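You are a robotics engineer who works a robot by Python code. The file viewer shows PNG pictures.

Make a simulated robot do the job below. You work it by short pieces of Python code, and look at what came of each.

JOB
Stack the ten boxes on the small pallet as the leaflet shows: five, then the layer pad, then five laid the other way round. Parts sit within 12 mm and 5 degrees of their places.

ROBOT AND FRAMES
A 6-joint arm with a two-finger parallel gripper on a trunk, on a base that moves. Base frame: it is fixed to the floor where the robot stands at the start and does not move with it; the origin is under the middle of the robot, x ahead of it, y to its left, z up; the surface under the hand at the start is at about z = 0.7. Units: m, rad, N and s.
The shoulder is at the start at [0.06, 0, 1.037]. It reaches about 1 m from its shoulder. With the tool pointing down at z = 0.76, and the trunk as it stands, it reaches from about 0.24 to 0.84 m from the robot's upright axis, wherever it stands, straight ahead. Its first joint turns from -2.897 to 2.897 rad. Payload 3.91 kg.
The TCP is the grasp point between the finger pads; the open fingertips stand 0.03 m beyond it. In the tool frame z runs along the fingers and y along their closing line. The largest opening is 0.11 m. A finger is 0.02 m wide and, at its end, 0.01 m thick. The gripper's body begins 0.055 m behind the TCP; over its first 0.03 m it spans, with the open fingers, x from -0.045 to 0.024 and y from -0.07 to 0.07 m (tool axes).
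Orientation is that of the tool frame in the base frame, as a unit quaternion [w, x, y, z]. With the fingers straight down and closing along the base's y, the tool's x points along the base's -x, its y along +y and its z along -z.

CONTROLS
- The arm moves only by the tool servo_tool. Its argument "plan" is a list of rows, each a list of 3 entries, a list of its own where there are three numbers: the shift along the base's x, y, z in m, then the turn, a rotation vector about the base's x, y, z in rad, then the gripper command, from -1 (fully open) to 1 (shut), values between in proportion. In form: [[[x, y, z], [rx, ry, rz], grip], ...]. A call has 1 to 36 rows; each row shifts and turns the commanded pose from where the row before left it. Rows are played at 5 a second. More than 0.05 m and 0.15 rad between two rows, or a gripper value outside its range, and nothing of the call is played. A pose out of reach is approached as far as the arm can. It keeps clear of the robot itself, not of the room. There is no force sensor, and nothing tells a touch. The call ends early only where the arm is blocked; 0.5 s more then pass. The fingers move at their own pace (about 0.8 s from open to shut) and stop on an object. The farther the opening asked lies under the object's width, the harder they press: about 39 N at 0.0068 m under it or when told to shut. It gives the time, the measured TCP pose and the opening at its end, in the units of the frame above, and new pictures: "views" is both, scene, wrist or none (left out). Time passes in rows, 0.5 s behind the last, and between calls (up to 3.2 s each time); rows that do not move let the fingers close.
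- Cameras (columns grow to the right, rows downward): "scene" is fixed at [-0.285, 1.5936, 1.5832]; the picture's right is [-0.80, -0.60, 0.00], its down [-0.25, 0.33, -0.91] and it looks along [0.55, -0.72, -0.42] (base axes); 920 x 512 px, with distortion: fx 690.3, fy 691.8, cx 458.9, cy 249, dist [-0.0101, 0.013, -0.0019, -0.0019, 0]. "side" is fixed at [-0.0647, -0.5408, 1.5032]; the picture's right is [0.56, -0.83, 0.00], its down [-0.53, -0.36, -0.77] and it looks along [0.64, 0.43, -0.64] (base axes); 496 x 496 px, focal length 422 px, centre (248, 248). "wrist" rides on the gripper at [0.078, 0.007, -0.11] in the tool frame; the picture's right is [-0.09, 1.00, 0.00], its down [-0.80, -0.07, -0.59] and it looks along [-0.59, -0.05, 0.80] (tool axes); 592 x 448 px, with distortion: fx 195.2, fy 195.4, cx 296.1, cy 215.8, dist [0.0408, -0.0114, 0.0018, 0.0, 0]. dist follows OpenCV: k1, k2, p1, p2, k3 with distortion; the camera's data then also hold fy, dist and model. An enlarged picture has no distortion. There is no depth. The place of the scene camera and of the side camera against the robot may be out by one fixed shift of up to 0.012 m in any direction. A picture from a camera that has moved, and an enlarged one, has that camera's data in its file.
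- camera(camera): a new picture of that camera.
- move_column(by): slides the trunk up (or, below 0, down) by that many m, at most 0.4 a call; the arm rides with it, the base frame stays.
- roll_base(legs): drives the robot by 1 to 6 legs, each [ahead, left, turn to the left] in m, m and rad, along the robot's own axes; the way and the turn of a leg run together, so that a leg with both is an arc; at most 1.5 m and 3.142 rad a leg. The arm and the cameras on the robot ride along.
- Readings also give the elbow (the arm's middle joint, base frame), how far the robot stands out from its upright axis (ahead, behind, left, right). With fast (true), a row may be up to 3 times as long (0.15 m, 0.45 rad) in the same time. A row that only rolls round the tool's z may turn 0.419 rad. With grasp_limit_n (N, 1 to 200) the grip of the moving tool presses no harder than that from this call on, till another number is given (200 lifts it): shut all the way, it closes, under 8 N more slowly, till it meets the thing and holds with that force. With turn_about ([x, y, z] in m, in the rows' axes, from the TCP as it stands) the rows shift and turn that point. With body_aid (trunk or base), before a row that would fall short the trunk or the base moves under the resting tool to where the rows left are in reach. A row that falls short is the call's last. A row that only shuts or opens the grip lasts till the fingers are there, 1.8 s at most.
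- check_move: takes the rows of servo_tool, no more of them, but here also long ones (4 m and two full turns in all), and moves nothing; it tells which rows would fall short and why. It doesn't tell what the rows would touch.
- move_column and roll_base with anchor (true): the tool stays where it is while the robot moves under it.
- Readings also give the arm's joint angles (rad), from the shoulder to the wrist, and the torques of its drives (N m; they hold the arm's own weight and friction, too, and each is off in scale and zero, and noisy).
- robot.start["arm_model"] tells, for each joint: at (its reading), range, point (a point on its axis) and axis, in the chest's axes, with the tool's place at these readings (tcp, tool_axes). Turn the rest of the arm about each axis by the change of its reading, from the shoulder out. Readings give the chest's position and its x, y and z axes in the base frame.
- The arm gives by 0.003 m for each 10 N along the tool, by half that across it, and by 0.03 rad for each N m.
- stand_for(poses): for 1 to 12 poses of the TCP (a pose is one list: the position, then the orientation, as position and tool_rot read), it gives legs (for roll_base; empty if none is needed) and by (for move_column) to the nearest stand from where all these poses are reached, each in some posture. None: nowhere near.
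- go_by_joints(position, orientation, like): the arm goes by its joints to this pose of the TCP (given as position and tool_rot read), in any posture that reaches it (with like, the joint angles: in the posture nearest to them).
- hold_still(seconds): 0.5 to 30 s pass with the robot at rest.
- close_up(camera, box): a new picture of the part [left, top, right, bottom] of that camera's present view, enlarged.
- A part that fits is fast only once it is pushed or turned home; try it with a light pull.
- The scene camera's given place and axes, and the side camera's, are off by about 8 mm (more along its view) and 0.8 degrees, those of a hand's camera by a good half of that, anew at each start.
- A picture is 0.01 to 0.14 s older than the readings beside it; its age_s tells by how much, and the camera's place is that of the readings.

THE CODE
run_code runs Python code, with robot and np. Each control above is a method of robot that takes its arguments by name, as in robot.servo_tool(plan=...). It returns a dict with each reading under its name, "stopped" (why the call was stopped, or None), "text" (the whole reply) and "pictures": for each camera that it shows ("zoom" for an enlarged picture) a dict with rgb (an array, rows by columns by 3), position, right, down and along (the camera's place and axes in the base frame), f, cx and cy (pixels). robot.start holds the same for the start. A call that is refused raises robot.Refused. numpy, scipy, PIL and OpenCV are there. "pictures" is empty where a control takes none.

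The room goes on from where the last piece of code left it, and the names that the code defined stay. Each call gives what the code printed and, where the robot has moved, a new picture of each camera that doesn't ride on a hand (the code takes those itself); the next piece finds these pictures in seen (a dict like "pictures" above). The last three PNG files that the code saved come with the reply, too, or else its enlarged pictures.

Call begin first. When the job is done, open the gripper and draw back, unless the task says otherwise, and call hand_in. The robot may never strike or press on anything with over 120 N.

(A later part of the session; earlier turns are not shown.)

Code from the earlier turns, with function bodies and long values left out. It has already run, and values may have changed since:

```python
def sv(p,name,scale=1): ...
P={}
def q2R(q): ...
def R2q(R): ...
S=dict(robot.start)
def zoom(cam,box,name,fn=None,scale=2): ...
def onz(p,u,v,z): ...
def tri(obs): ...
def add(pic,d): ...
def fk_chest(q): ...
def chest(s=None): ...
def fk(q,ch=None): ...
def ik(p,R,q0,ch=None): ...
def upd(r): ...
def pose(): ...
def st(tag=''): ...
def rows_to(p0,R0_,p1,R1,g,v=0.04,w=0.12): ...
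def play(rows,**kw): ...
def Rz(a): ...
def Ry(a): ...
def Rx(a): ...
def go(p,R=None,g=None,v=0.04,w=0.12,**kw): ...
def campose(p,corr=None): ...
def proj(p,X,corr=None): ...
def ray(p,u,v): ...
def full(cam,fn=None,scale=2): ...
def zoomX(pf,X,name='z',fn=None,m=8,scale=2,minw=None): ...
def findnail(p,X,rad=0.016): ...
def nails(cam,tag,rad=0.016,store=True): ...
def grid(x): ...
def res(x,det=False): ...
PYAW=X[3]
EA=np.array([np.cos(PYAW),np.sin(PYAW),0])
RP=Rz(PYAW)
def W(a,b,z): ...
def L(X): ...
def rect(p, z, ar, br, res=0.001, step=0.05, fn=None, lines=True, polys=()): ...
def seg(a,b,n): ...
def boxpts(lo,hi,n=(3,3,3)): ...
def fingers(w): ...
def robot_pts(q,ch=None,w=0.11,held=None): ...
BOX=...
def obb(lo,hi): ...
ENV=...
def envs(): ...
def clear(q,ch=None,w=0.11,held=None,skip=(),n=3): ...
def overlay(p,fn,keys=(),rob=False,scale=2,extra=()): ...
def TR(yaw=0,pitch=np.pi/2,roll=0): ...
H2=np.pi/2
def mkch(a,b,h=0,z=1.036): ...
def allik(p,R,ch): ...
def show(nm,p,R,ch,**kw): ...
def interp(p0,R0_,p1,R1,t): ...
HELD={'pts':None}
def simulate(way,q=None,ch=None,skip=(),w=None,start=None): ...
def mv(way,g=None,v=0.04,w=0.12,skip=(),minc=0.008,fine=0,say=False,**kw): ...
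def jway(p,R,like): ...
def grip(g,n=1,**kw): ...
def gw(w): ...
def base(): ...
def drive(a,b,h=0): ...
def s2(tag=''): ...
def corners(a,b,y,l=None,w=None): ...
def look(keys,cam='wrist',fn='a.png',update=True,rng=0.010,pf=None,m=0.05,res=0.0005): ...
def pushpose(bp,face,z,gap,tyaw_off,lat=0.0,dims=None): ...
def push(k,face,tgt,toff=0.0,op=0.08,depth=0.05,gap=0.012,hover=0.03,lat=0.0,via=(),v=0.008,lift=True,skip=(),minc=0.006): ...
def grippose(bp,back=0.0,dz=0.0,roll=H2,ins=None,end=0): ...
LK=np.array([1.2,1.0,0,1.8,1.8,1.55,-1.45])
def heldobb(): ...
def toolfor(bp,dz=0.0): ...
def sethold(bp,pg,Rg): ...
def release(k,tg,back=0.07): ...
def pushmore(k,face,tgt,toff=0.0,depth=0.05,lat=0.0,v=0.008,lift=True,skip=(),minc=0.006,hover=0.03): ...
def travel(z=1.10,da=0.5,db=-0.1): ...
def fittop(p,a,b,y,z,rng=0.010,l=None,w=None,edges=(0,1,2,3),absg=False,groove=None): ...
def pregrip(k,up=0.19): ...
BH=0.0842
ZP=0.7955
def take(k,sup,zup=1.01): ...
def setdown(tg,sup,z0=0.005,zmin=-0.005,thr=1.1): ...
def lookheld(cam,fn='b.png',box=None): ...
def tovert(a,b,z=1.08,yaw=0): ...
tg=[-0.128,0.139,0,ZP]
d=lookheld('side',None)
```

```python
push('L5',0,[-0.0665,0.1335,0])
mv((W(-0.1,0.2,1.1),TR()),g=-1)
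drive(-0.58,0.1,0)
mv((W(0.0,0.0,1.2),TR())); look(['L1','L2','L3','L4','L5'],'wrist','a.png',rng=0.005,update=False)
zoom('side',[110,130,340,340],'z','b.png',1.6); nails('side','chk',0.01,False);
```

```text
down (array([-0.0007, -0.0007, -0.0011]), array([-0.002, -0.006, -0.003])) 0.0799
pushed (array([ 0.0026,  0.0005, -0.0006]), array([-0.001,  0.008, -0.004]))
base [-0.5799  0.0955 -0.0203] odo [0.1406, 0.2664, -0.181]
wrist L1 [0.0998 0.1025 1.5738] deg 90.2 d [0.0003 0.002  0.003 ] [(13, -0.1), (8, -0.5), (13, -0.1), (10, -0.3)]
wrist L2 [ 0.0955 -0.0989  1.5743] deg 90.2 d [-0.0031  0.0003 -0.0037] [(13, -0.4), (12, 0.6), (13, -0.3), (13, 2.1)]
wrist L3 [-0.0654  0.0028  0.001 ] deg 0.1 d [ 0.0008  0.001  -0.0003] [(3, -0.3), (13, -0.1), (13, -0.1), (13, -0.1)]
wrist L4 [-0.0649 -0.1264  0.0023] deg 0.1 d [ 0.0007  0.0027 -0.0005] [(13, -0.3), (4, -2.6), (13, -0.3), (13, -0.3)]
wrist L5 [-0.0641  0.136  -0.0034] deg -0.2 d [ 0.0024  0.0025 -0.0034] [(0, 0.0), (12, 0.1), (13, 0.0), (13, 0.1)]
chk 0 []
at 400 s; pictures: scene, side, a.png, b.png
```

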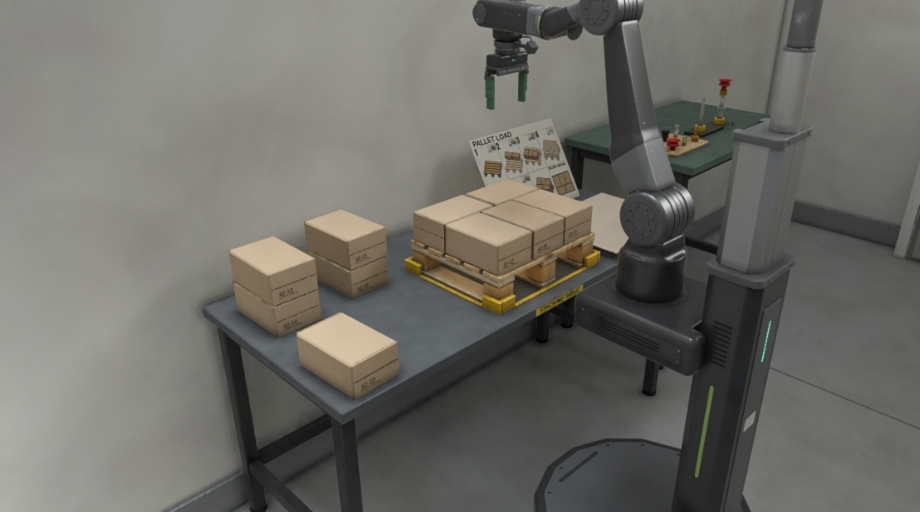

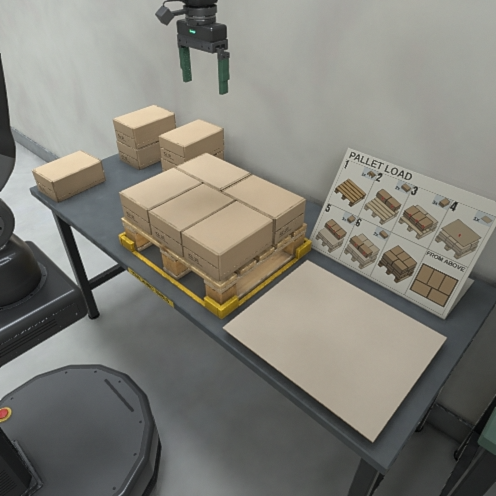

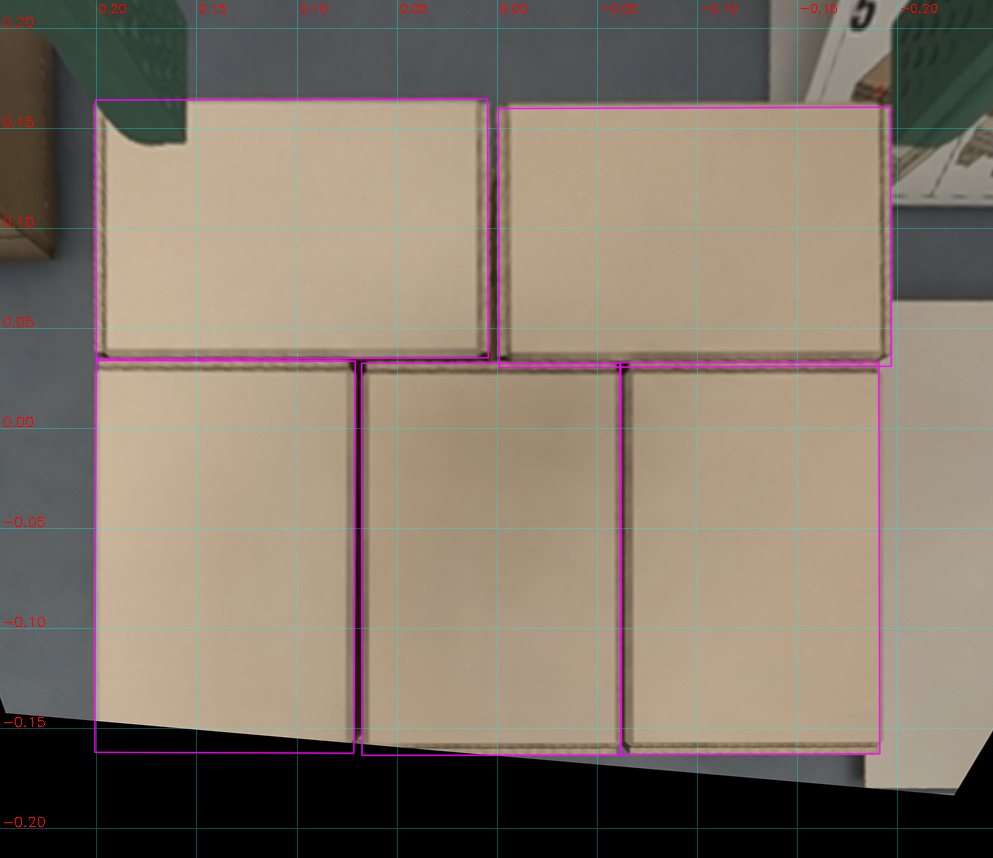

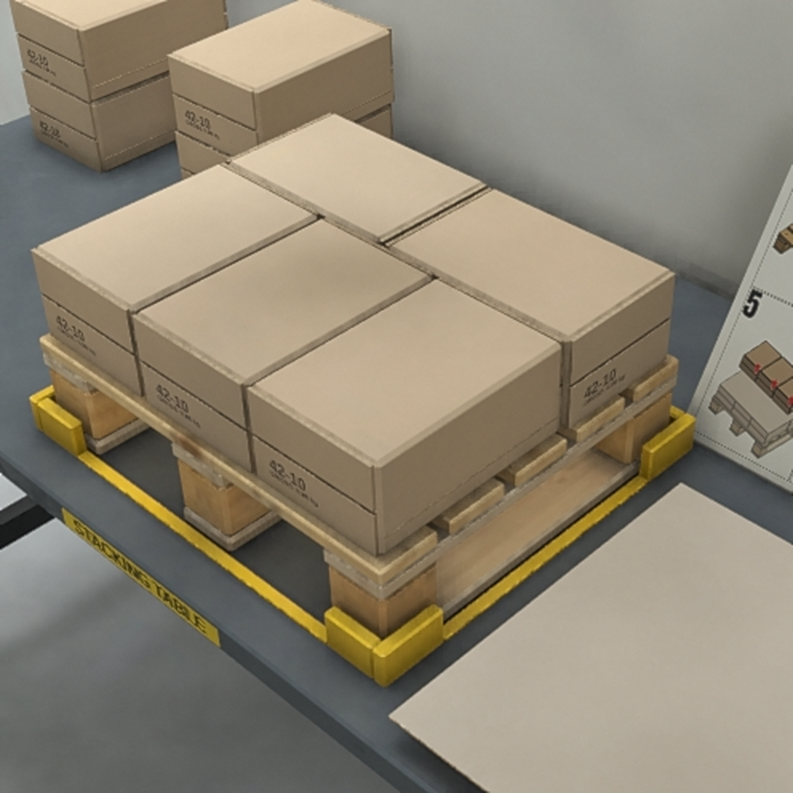

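```python
BOX['L5'][:3]=[-0.065,0.1345,-0.003]; BOX['L4'][:3]=[-0.0655,-0.1285,0.002]
travel(1.12); drive(-0.72,-0.17,0)
mv((W(-0.12,-0.45,1.12),TR()),fine=1)
pf=full('wrist'); p=zoomX(pf,[W(a,b,0.728) for a in(-0.22,0.12) for b in (-0.25,-0.655)],m=10)
x,info=fittop(p,-0.0485,-0.4515,0,0.728,0.008,l=0.331,w=0.397,absg=True); print(x,info)
rect(p,0.728,(-0.26,0.16),(-0.69,-0.21),0.0006,fn='a.png',polys=[corners(*x,0.331,0.397)])
PADP=x
mv(jway(W(-0.33,-0.45,0.98),TR(0,0,H2),LK),v=0.045,w=0.14,minc=0.025)
print(mv((W(-0.33,-0.45,0.722),TR(0,0,H2)),fine=2,minc=0.02)); s2()
full('wrist','b.png')
zoom('wrist',[215,60,375,260],'z','c.png');
```

```text
base [-0.7178 -0.1728 -0.0109] odo [-0.0407, 0.0244, -0.166]
[-0.0506 -0.451  -0.    ] [(13, -0.7), (12, -0.5), (12, -0.9), (13, -0.3)]
(array([-0.0019, -0.    ,  0.002 ]), array([-0.003, -0.001,  0.001]))
 t 414.5 L [-0.3319 -0.45    0.724 ] z [1.     0.0014 0.0012] y [-0.0012  0.0029  1.    ] w 0.1101 q [ 1.215  1.592  1.599  1.915  1.588 -1.62 ]
at 415 s; pictures: scene, side, a.png, b.png, c.png
```

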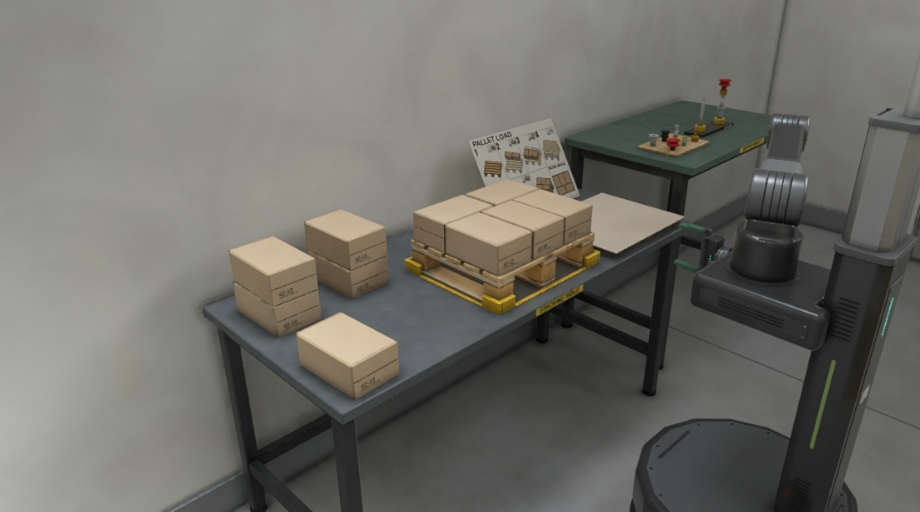

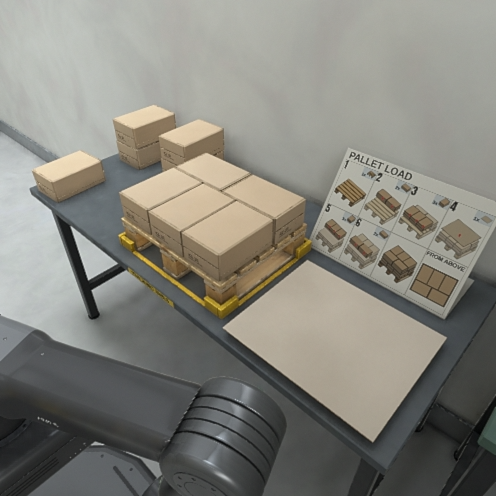

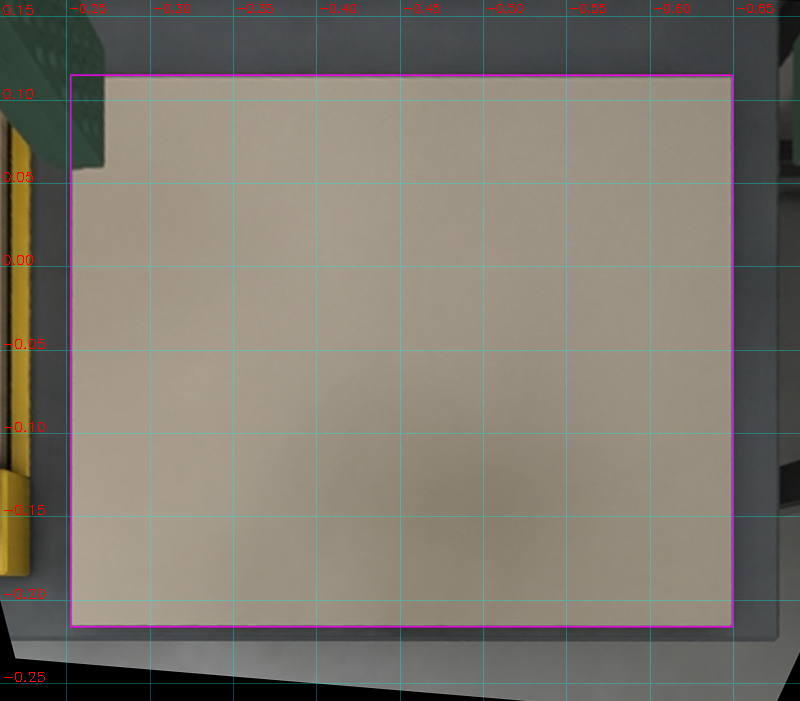

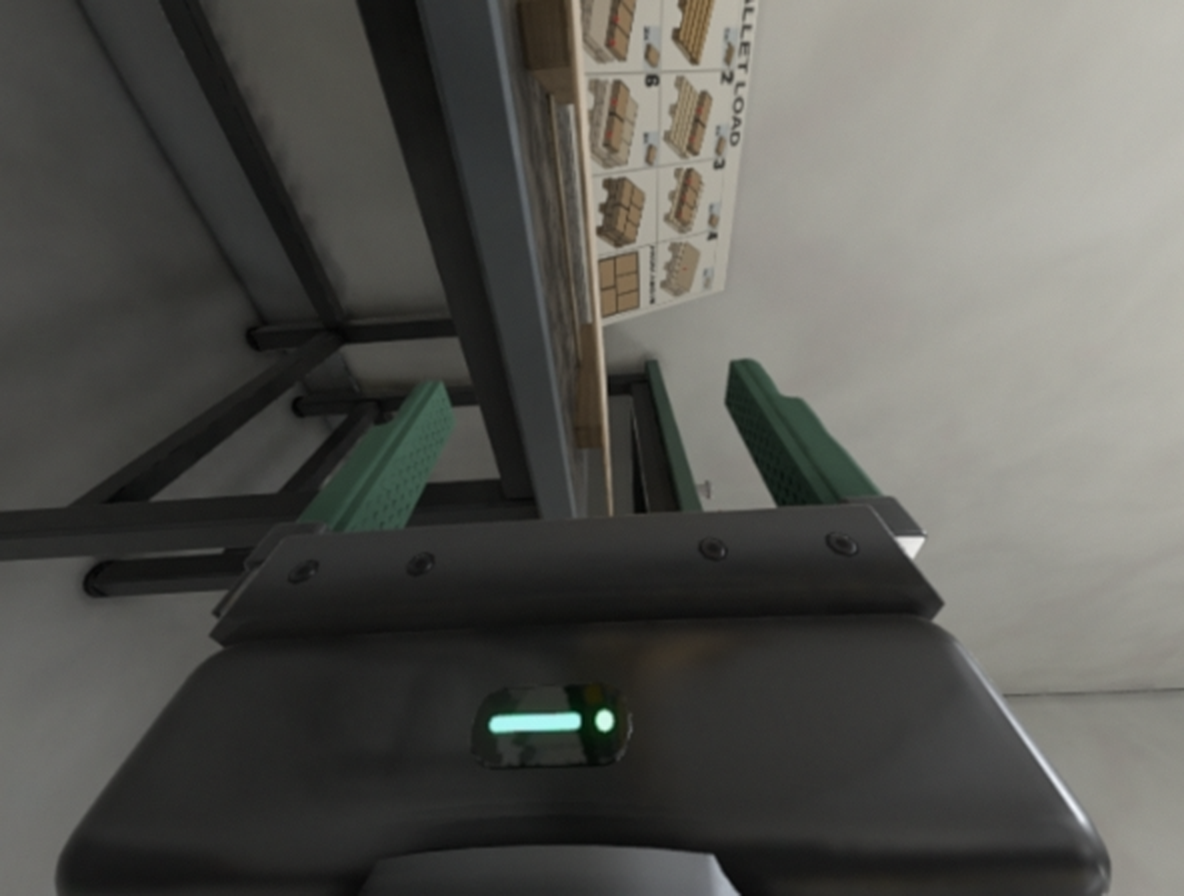

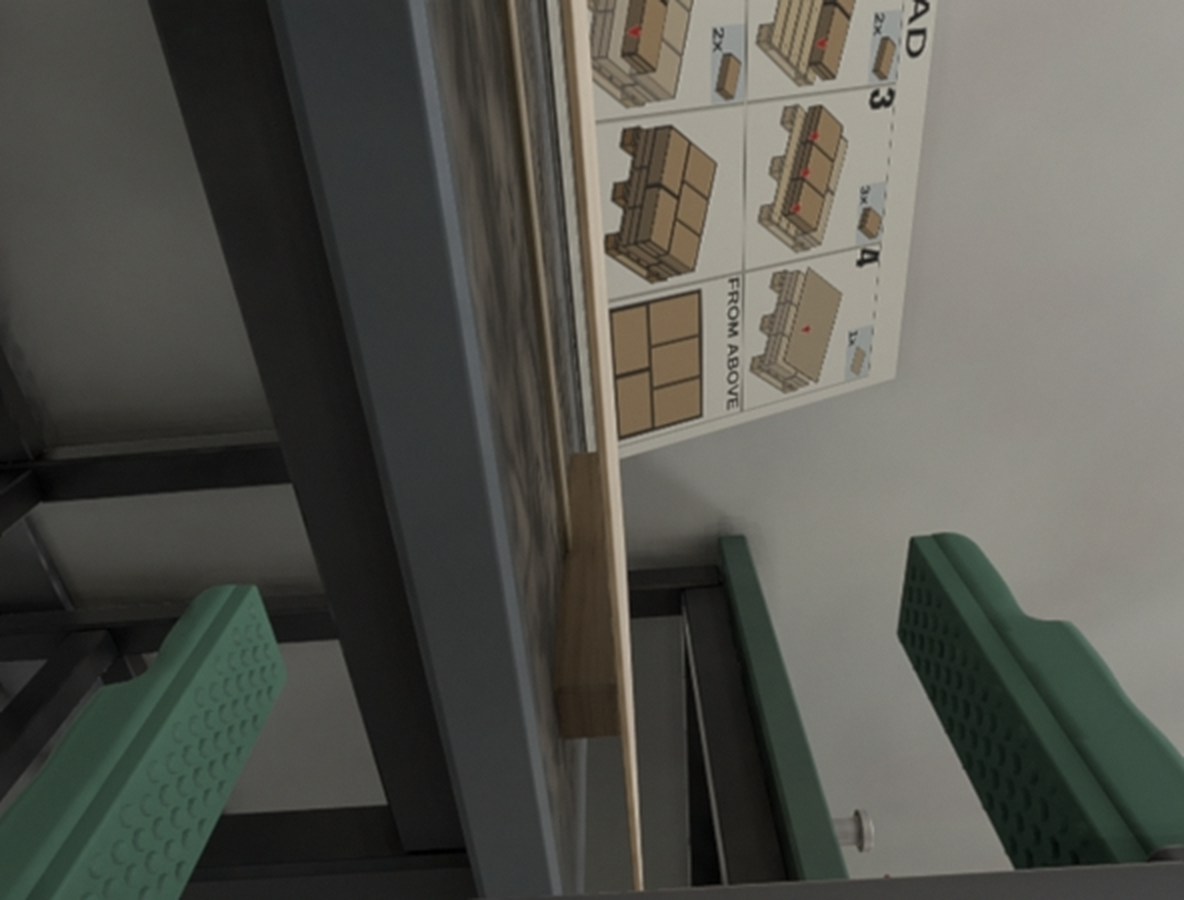

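```python
p=P['z']
def ona(p,u,v,a):
    o,d=ray(p,u,v); o=L(o); d=d@RP; return o+d*(a-o[0])/d[0]
for nm,u,v,a in[('padtop',593,100,-0.2155),('padbot',578,100,-0.2155),('padtop',619,450,-0.2155),('padbot',607,450,-0.2155),('tabtop',442,100,-0.225),('tabtop',495,450,-0.225),('strip',520,100,-0.05)]: print(nm,ona(p,u,v,a))
# rail front bottom on the table
print('rail',L(onz(p,556,690,0.70)),L(onz(p,559,738,0.70)), 'strip',L(onz(p,517,100,0.70)),L(onz(p,548,400,0.70)))
pt,Rt=pose()
def ontool(p,u,v,x):
    o,d=ray(p,u,v); o=(o-pt)@Rt; d=d@Rt; return o+d*(x-o[0])/d[0]
for nm,u,v in[('tip in',910,538),('tip out',958,535),('out1',975,548),('step0',1028,615),('step1',1068,622),('out2',1140,720),('out3',1184,785)]: print(nm,ontool(p,u,v,0.010))
for nm,u,v in[('tip in',256,586),('tip out',212,588),('step0',130,680),('step1',100,686),('out2',0,790)]: print(nm,ontool(p,u,v,0.010))
```

```text
padtop [-0.2155 -0.379   0.73  ]
padbot [-0.2155 -0.3787  0.7269]
padtop [-0.2155 -0.4552  0.7305]
padbot [-0.2155 -0.455   0.7274]
tabtop [-0.225  -0.3761  0.6996]
tabtop [-0.225  -0.4492  0.6996]
strip [-0.05   -0.3834  0.7022]
rail [-0.1647 -0.5666  0.7   ] [-0.1759 -0.5812  0.7   ] strip [-0.0353 -0.3838  0.7   ] [-0.0481 -0.4931  0.7   ]
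tip in [0.01   0.0541 0.0253]
tip out [0.01   0.0619 0.0251]
out1 [0.01   0.063  0.0201]
step0 [ 0.01    0.0634 -0.0008]
step1 [ 0.01    0.0679 -0.0034]
out2 [ 0.01    0.0671 -0.0257]
out3 [ 0.01    0.0663 -0.0372]
tip in [ 0.01   -0.0571  0.0255]
tip out [ 0.01   -0.0651  0.0259]
step0 [ 0.01   -0.0677 -0.0015]
step1 [ 0.01   -0.0718 -0.0026]
out2 [ 0.01   -0.0745 -0.0252]
at 415 s; pictures: none, as the robot has not moved
```

```python
ENV['pad']=obb([-0.2155,-0.6495,0.727],[0.115,-0.2525,0.730])
ENV['rail']=obb([-0.176,-0.59,0.70],[0.09,-0.56,0.727]); ENV['rail2']=obb([-0.176,-0.345,0.70],[0.09,-0.31,0.727])
grip(gw(0.016)); print(S['width'])
RH=TR(0,0,H2)
print(mv((W(-0.262,-0.451,0.7292),RH),v=0.015,fine=3,minc=0.003)); s2()
zoom('wrist',[230,140,370,270],'z','c.png');
```

```text
0.0159
(array([ 0.0009, -0.0006,  0.001 ]), array([-0.002,  0.002, -0.004]))
 t 419.0 L [-0.2611 -0.4516  0.7302] z [ 1.     -0.0037 -0.0018] y [0.0018 0.0021 1.    ] w 0.0159 q [ 1.044  1.553  1.552  2.091  1.552 -1.543]
at 419 s; pictures: scene, side, c.png
```

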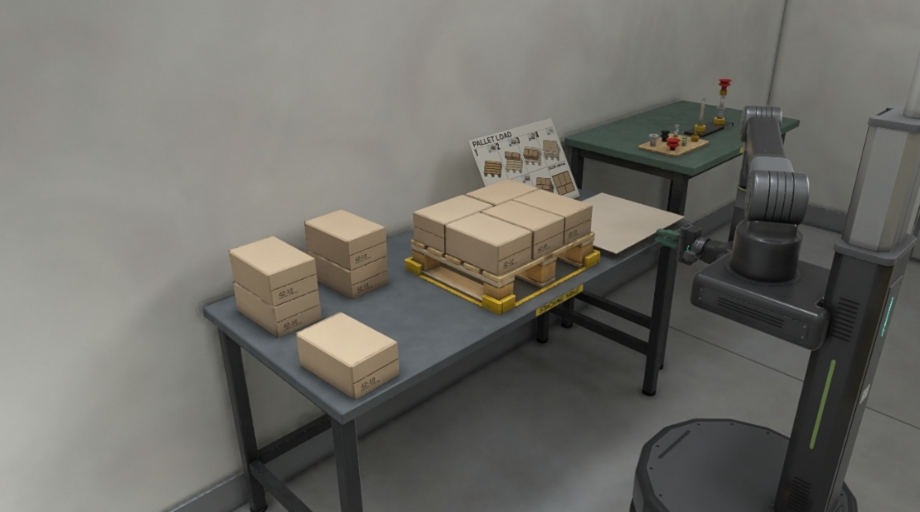

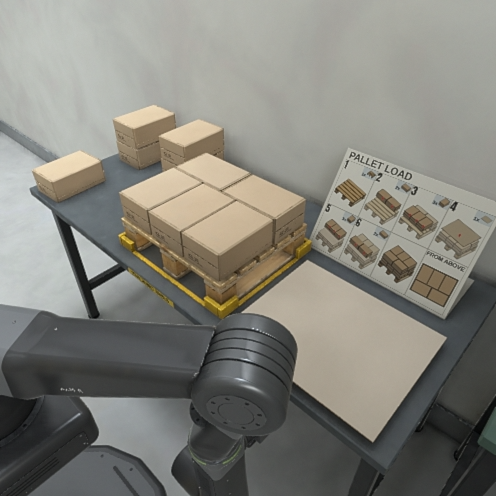

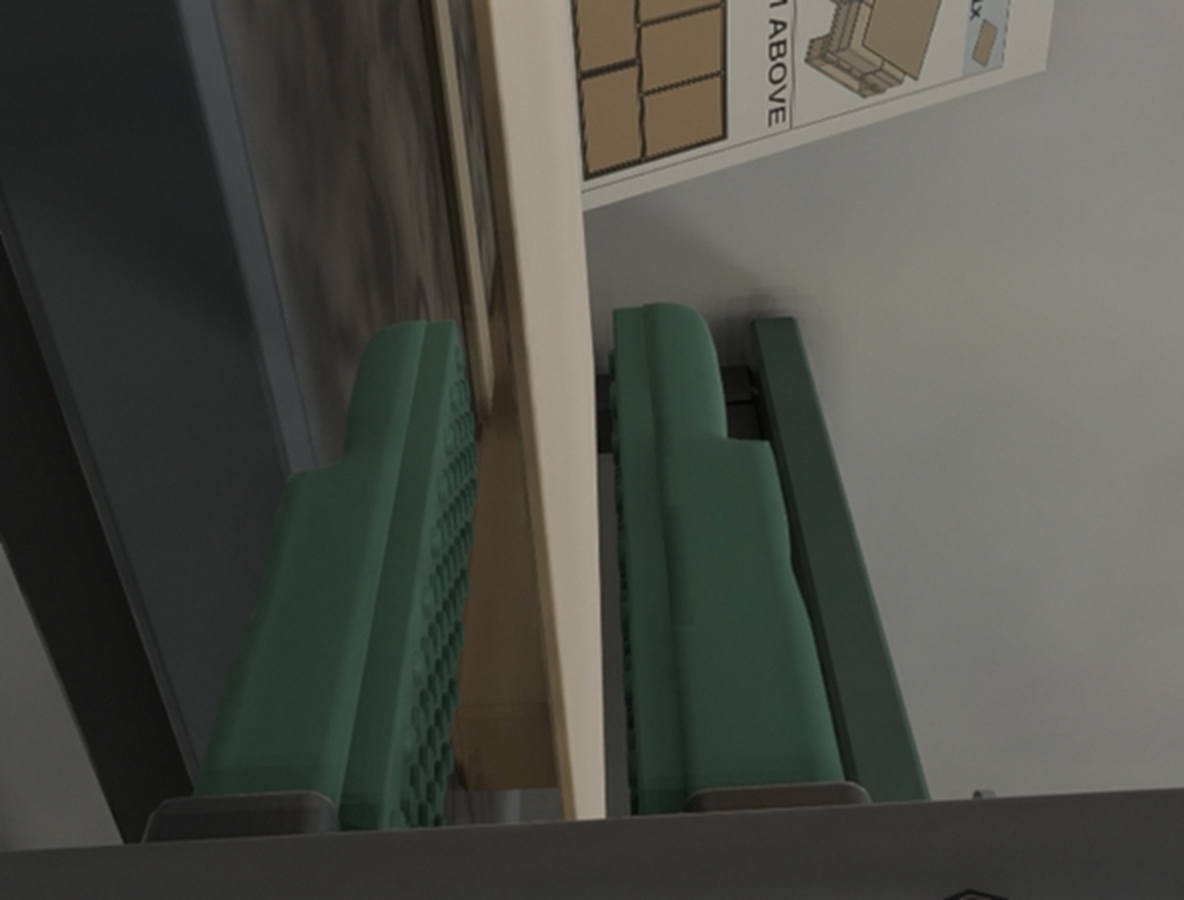

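```python
print(mv((W(-0.2105,-0.451,0.7288),RH),v=0.008,fine=2,minc=0.002)); s2(); print(S['joint torques'])
zoom('wrist',[230,140,370,270],'z','c.png',1.5);
```

```text
(array([-0.0007, -0.0005, -0.0005]), array([0.   , 0.004, 0.004]))
 t 421.9 L [-0.2112 -0.4515  0.7283] z [ 1.      0.0043 -0.004 ] y [0.004  0.0003 1.    ] w 0.0159 q [ 0.944  1.541  1.478  2.178  1.497 -1.471]
[-1.78, -23.21, -0.91, 0.01, 0.15, 0.95, -0.2]
at 422 s; pictures: scene, side, c.png
```

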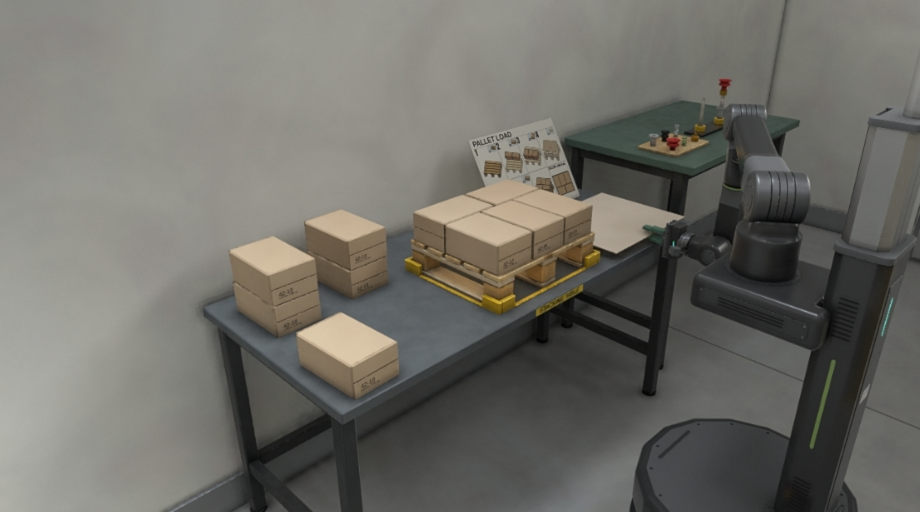

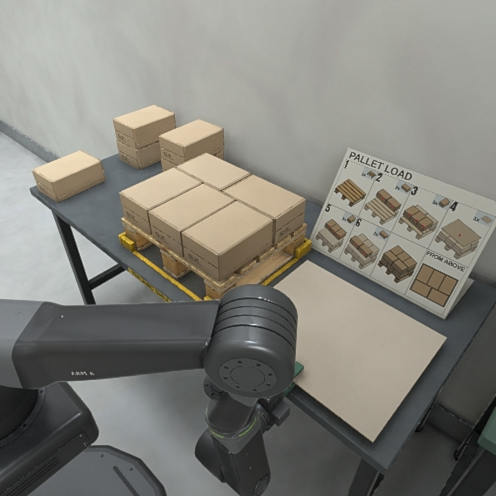

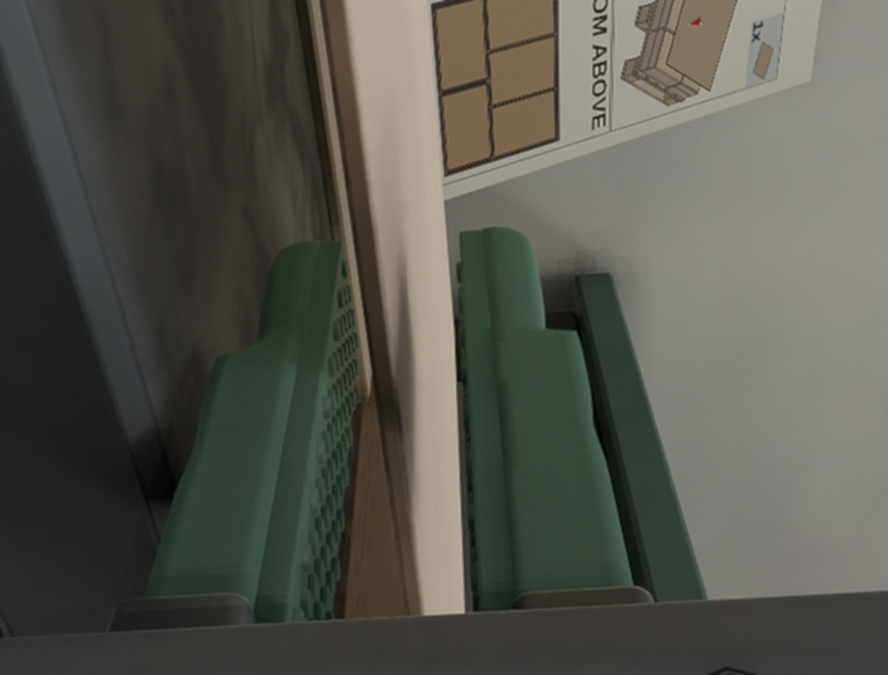

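```python
print(grip(1,3)); pg,Rg=pose(); s2()
PADH=np.array([0.165,0.1985,0.0015])
c=(W(PADP[0],PADP[1],0.7285)-pg)@Rg; c[1]=0
ex=Rg.T@Rz(PYAW+PADP[2])[:,0]; ex[1]=0; ex/=np.linalg.norm(ex); ez=np.array([0,1.,0]); HR=np.c_[ex,np.cross(ez,ex),ez]
HELD['c']=c; HELD['R']=HR; HELD['pts']=c+boxpts(-PADH,PADH,(9,11,2))@HR.T
ENV.pop('pad')
print(mv((pg+[0,0,0.03],Rg),v=0.005,skip=[('held','rail'),('held','rail2')],minc=0.002)); s2(); print(S['joint torques'])
def padobb():
    p,R=pose(); return (L(p+R@HELD['c']),RP.T@R@HELD['R'],PADH)
overlay(zoom('scene',[520,160,720,272],'z'),'b.png',extra=[padobb()],scale=1.5); zoom('wrist',[200,0,400,270],'z','c.png',1.5);
```

```text
0.0023
 t 423.1 L [-0.2113 -0.4515  0.7283] z [ 1.      0.0043 -0.004 ] y [0.004  0.0003 1.    ] w 0.0023 q [ 0.944  1.541  1.478  2.178  1.497 -1.471]
(array([ 0.0018, -0.0016, -0.0009]), array([-0.004,  0.002,  0.002]))
 t 424.7 L [-0.2095 -0.4531  0.7574] z [ 1.      0.0063 -0.0057] y [0.0057 0.0045 1.    ] w 0.0023 q [ 0.942  1.468  1.532  2.178  1.485 -1.461]
[-1.12, -23.71, -0.47, -0.67, 0.01, 1.2, -0.11]
at 425 s; pictures: scene, side, b.png, c.png
```

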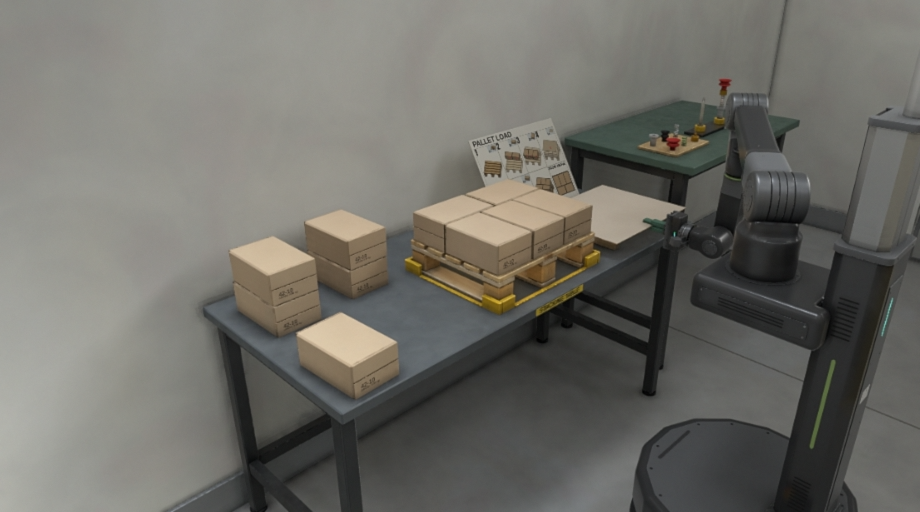

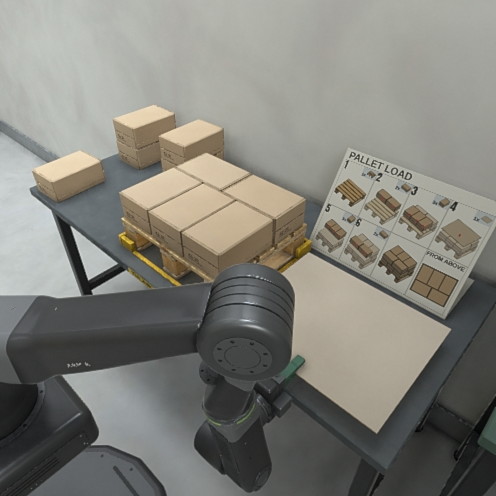

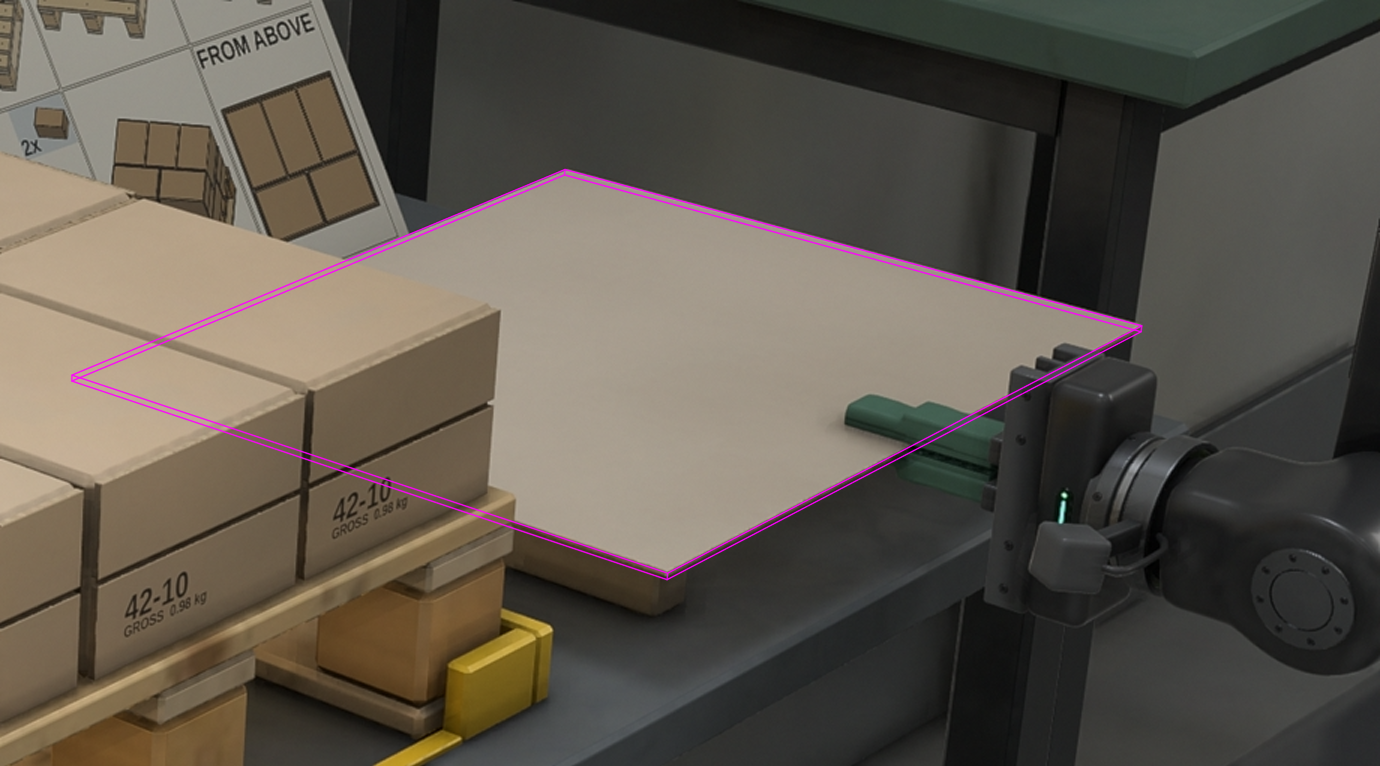

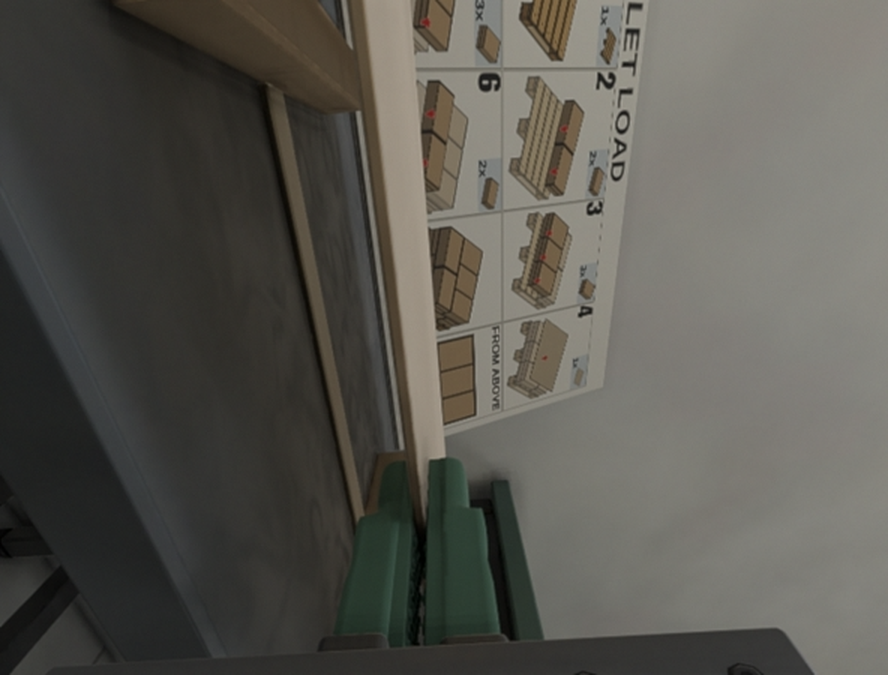

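```python
p,R=pose(); print(mv((np.array([p[0],p[1],0.96]),R),v=0.02,minc=0.01))
drive(-0.71,0.275,0)
ZL=ZP+BH
tgp=[-0.0415,0.001,0,ZL+0.0015-BH/2]
print(mv([toolfor(tgp,0.07),toolfor(tgp,0.015)],v=0.012,w=0.05,fine=2,say=True,minc=0.005)); s2()
overlay(zoom('scene',[400,160,620,283],'z'),'b.png',extra=[padobb()],scale=1.4); overlay(zoom('side',[100,110,330,340],'z'),'a.png',extra=[padobb()],scale=1.8)
```

```text
(array([-0.0019, -0.0004,  0.0027]), array([ 0.002, -0.   , -0.002]))
base [-0.7113  0.2919 -0.0076] odo [0.0411, 0.4744, -0.164]
{'q': array([ 0.9583,  1.114 ,  0.    ,  1.7026,  2.1465,  1.389 , -1.2993]), 'err': np.float64(0.0), 'jump': np.float64(0.05), 'lim': np.float64(0.62), 'cl': [(('finger', 'L3'), 0.0097), (('held', 'L2'), 0.015), (('held', 'L4'), 0.015)]}
(array([ 0.0004, -0.0003,  0.0011]), array([0.   , 0.002, 0.006]))
 t 433.4 L [-0.2018  0.0002  0.8973] z [ 0.9999  0.0103 -0.002 ] y [0.002  0.0002 1.    ] w 0.0023 q [ 0.96   1.11   1.707  2.14   1.389 -1.302]
at 433 s; pictures: scene, side, b.png, a.png
```

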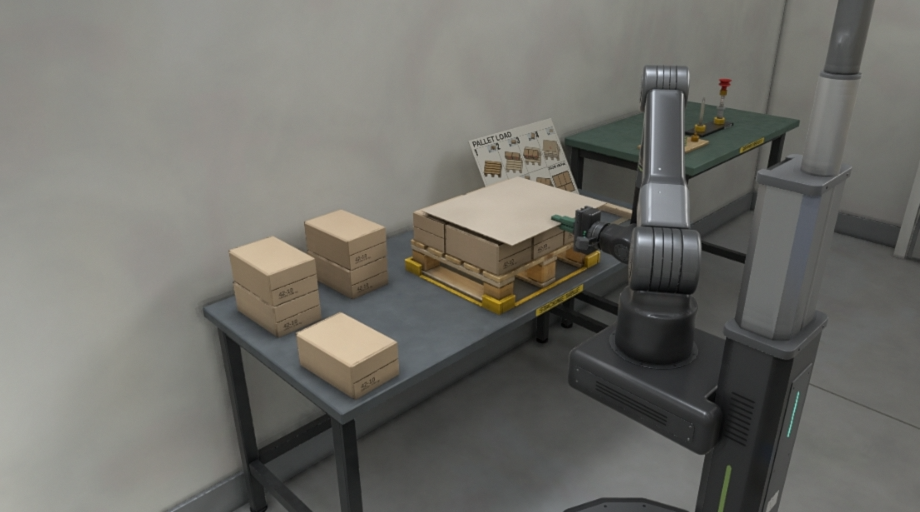

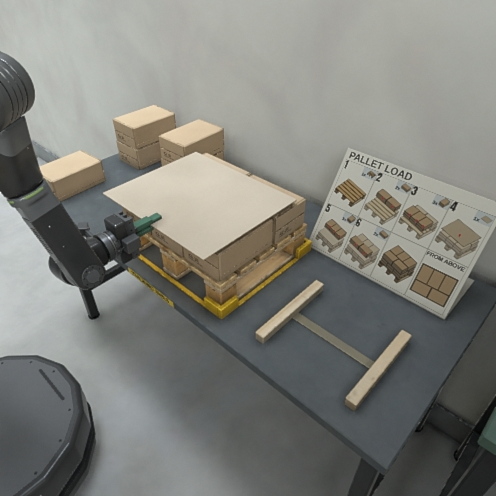

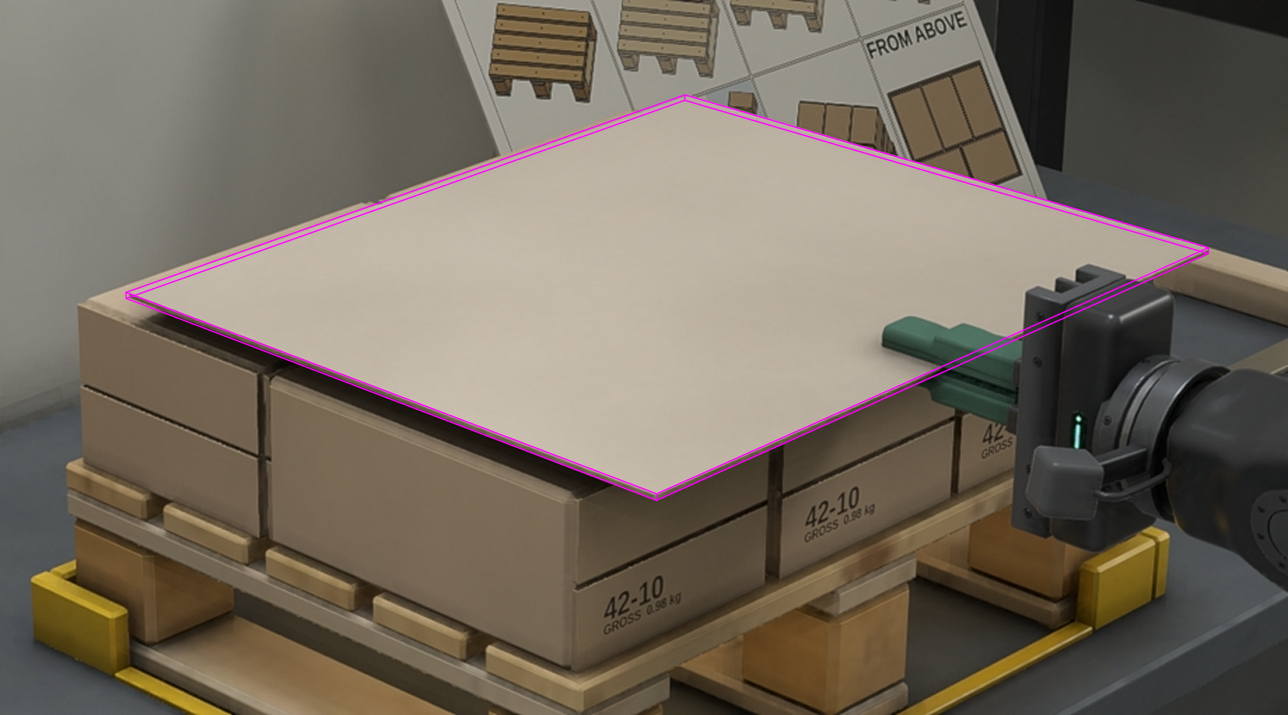

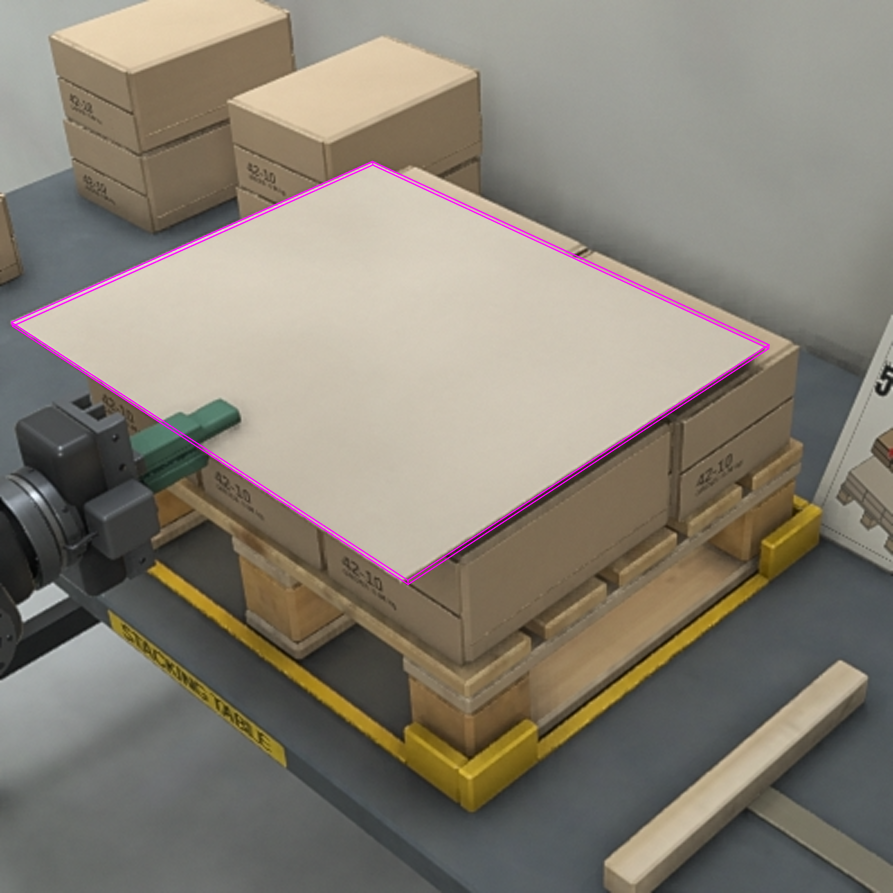

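```python
sk=[('held',k) for k in BOX]
print(mv(toolfor(tgp,0.001),v=0.004,fine=1,skip=sk,minc=0.003)); s2(); print(S['joint torques'])
grip(gw(0.02),2); grip(gw(0.05)); HELD['pts']=None
p,R=pose(); mv((p-EA*0.06,R),v=0.015,minc=0.002)
ZPAD=ZL+0.003
def setpad(x): 
    global PADP; PADP=np.array(x); ENV['pad']=(np.array([x[0],x[1],ZL+0.0015]),Rz(x[2]),PADH)
setpad([-0.0415,0.001,0])
grip(-1)
tovert(-0.1,0.0,1.2)
def lookpad(cam,fn='a.png',update=True,edges=(0,1,2,3)):
    pf=full(cam); C=corners(*PADP,0.33,0.397); p=zoomX(pf,[W(*c,ZPAD) for c in C],m=10)
    x,info=fittop(p,*PADP,ZPAD,0.007,l=0.33,w=0.397,absg=True,edges=edges); print(cam,'pad',x.round(4),info)
    if fn: rect(p,ZPAD,(-0.24,0.2),(-0.24,0.24),0.0005,fn=fn,polys=[corners(*x,0.33,0.397)])
    if update: setpad(x)
lookpad('wrist'); lookpad('side','b.png',False)
```

```text
(array([0.0001, 0.    , 0.0011]), array([ 0.   ,  0.002, -0.002]))
 t 435.2 L [-0.2021  0.0005  0.8833] z [ 1.      0.0023 -0.002 ] y [0.002  0.0002 1.    ] w 0.0023 q [ 0.958  1.148  1.698  2.154  1.403 -1.326]
[-0.95, -20.81, -0.71, -1.08, 0.09, 0.5, -0.23]
wrist pad [-0.0429  0.0012 -0.005 ] [(13, -0.0), (11, 0.3), (12, 0.0), (13, 0.4)]
side pad [-0.0409  0.0044 -0.0055] [(13, 0.3), (13, 0.7), (12, 0.4), (13, 0.7)]
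at 447 s; pictures: scene, side, a.png, b.png
```

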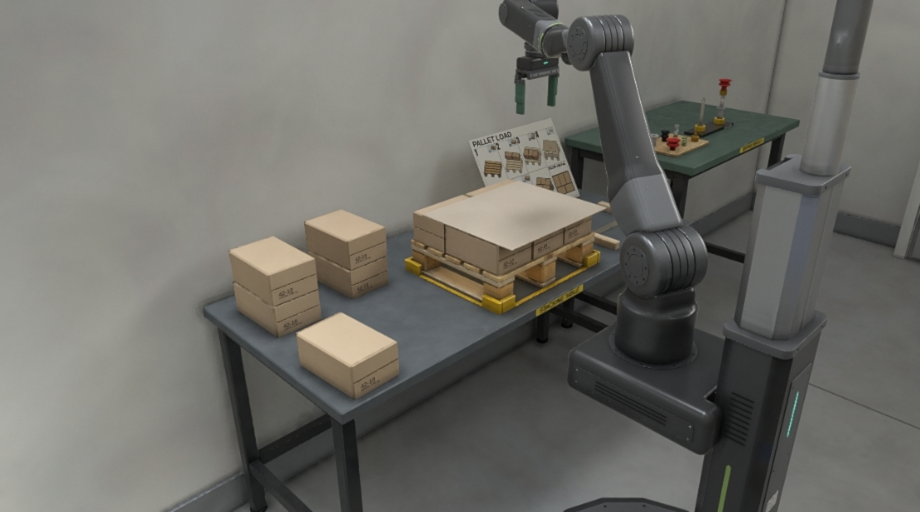

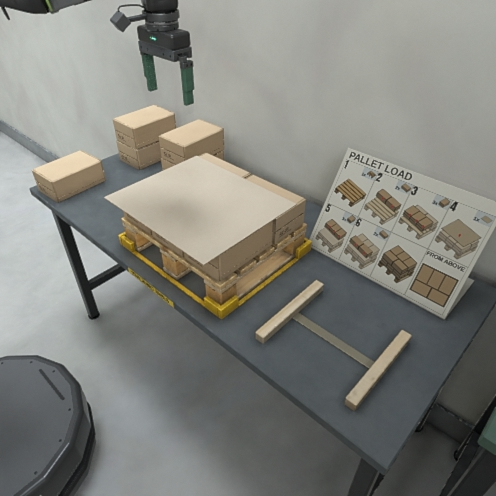

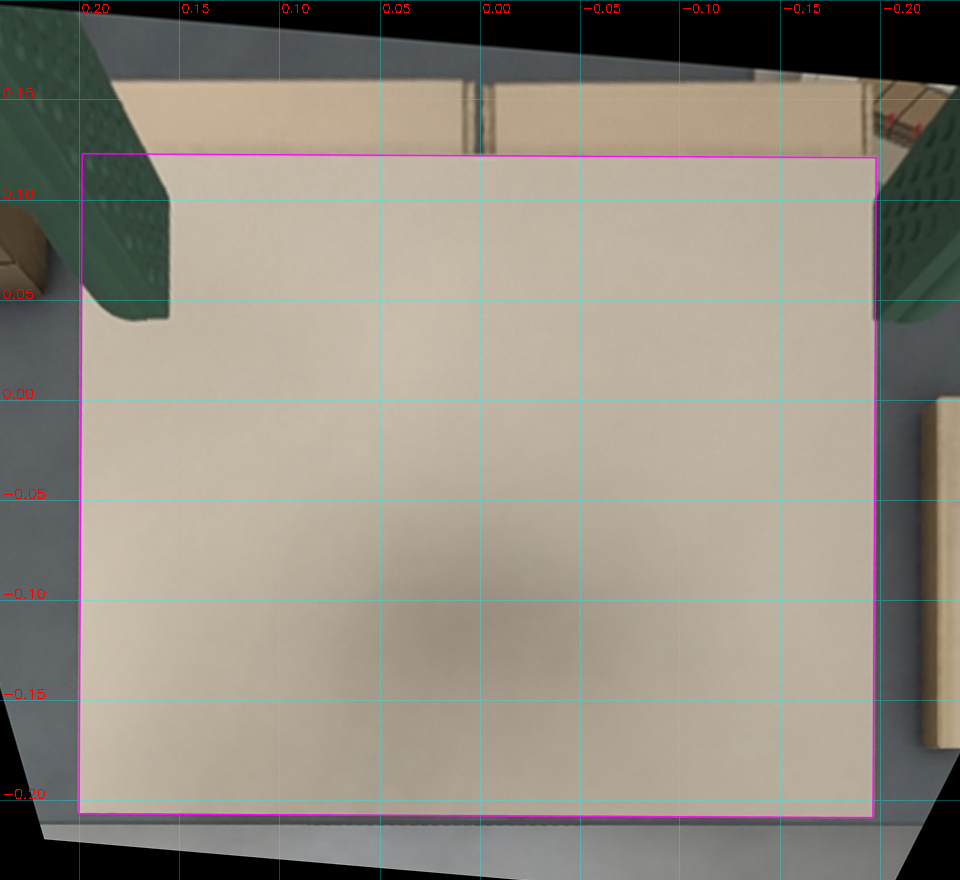

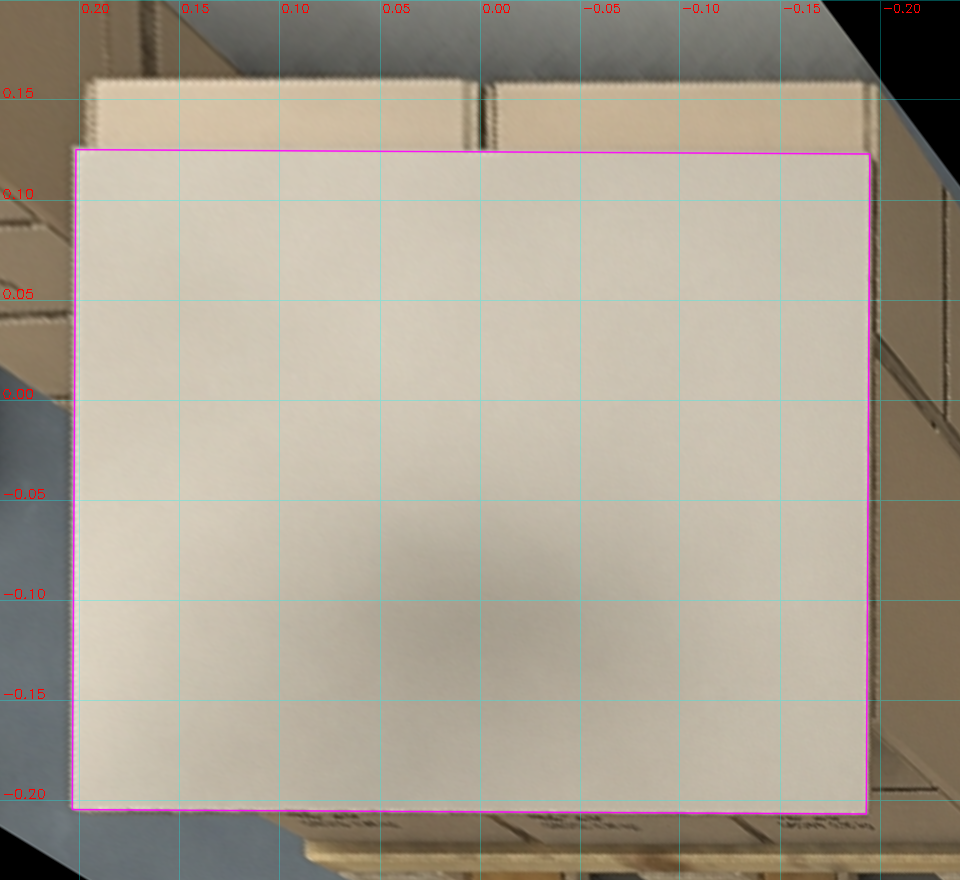

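```python
ZPAD=0.884
def padpose(x,z,gap): return pushpose(x,0,z,gap,0,dims=(0.33,0.397))
x0=[-0.0425,0.002,-0.005]; x1=[-0.0025,0.001,0]
mv(padpose(x0,0.96,0.012),fine=1); print(mv(padpose(x0,0.897,0.012),v=0.015,fine=1,minc=0.005))
print(mv([padpose(x0,0.897,0),padpose(x1,0.897,0)],v=0.005,skip=['pad'],minc=0.001)); setpad(x1); print(S['joint torques'])
mv(padpose(x1,0.897,0.012),v=0.01,skip=['pad'],minc=0.001); mv(padpose(x1,0.97,0.012),skip=['pad'])
mv((W(-0.08,0,1.2),TR()))
lookpad('wrist'); lookpad('side',None,False); lookpad('scene',None,False); zoom('side',[110,130,340,340],'z','b.png',1.6);
```

```text
(array([-0.0004,  0.0013,  0.0015]), array([-0.002,  0.   , -0.005]))
(array([ 0.0006, -0.0015, -0.0006]), array([0.002, 0.004, 0.008]))
[-0.82, -21.76, -0.52, -7.05, -0.76, -0.14, -0.18]
wrist pad [-0.0039  0.0034  0.0071] [(13, 0.4), (10, -0.5), (12, 0.0), (12, -0.3)]
side pad [-0.002   0.0043  0.0088] [(13, 0.2), (13, 0.3), (13, 0.2), (13, 0.3)]
scene pad [-0.001   0.0006  0.0106] [(13, 0.2), (13, 0.3), (13, 0.2), (13, 0.3)]
at 458 s; pictures: scene, side, a.png, b.png
```

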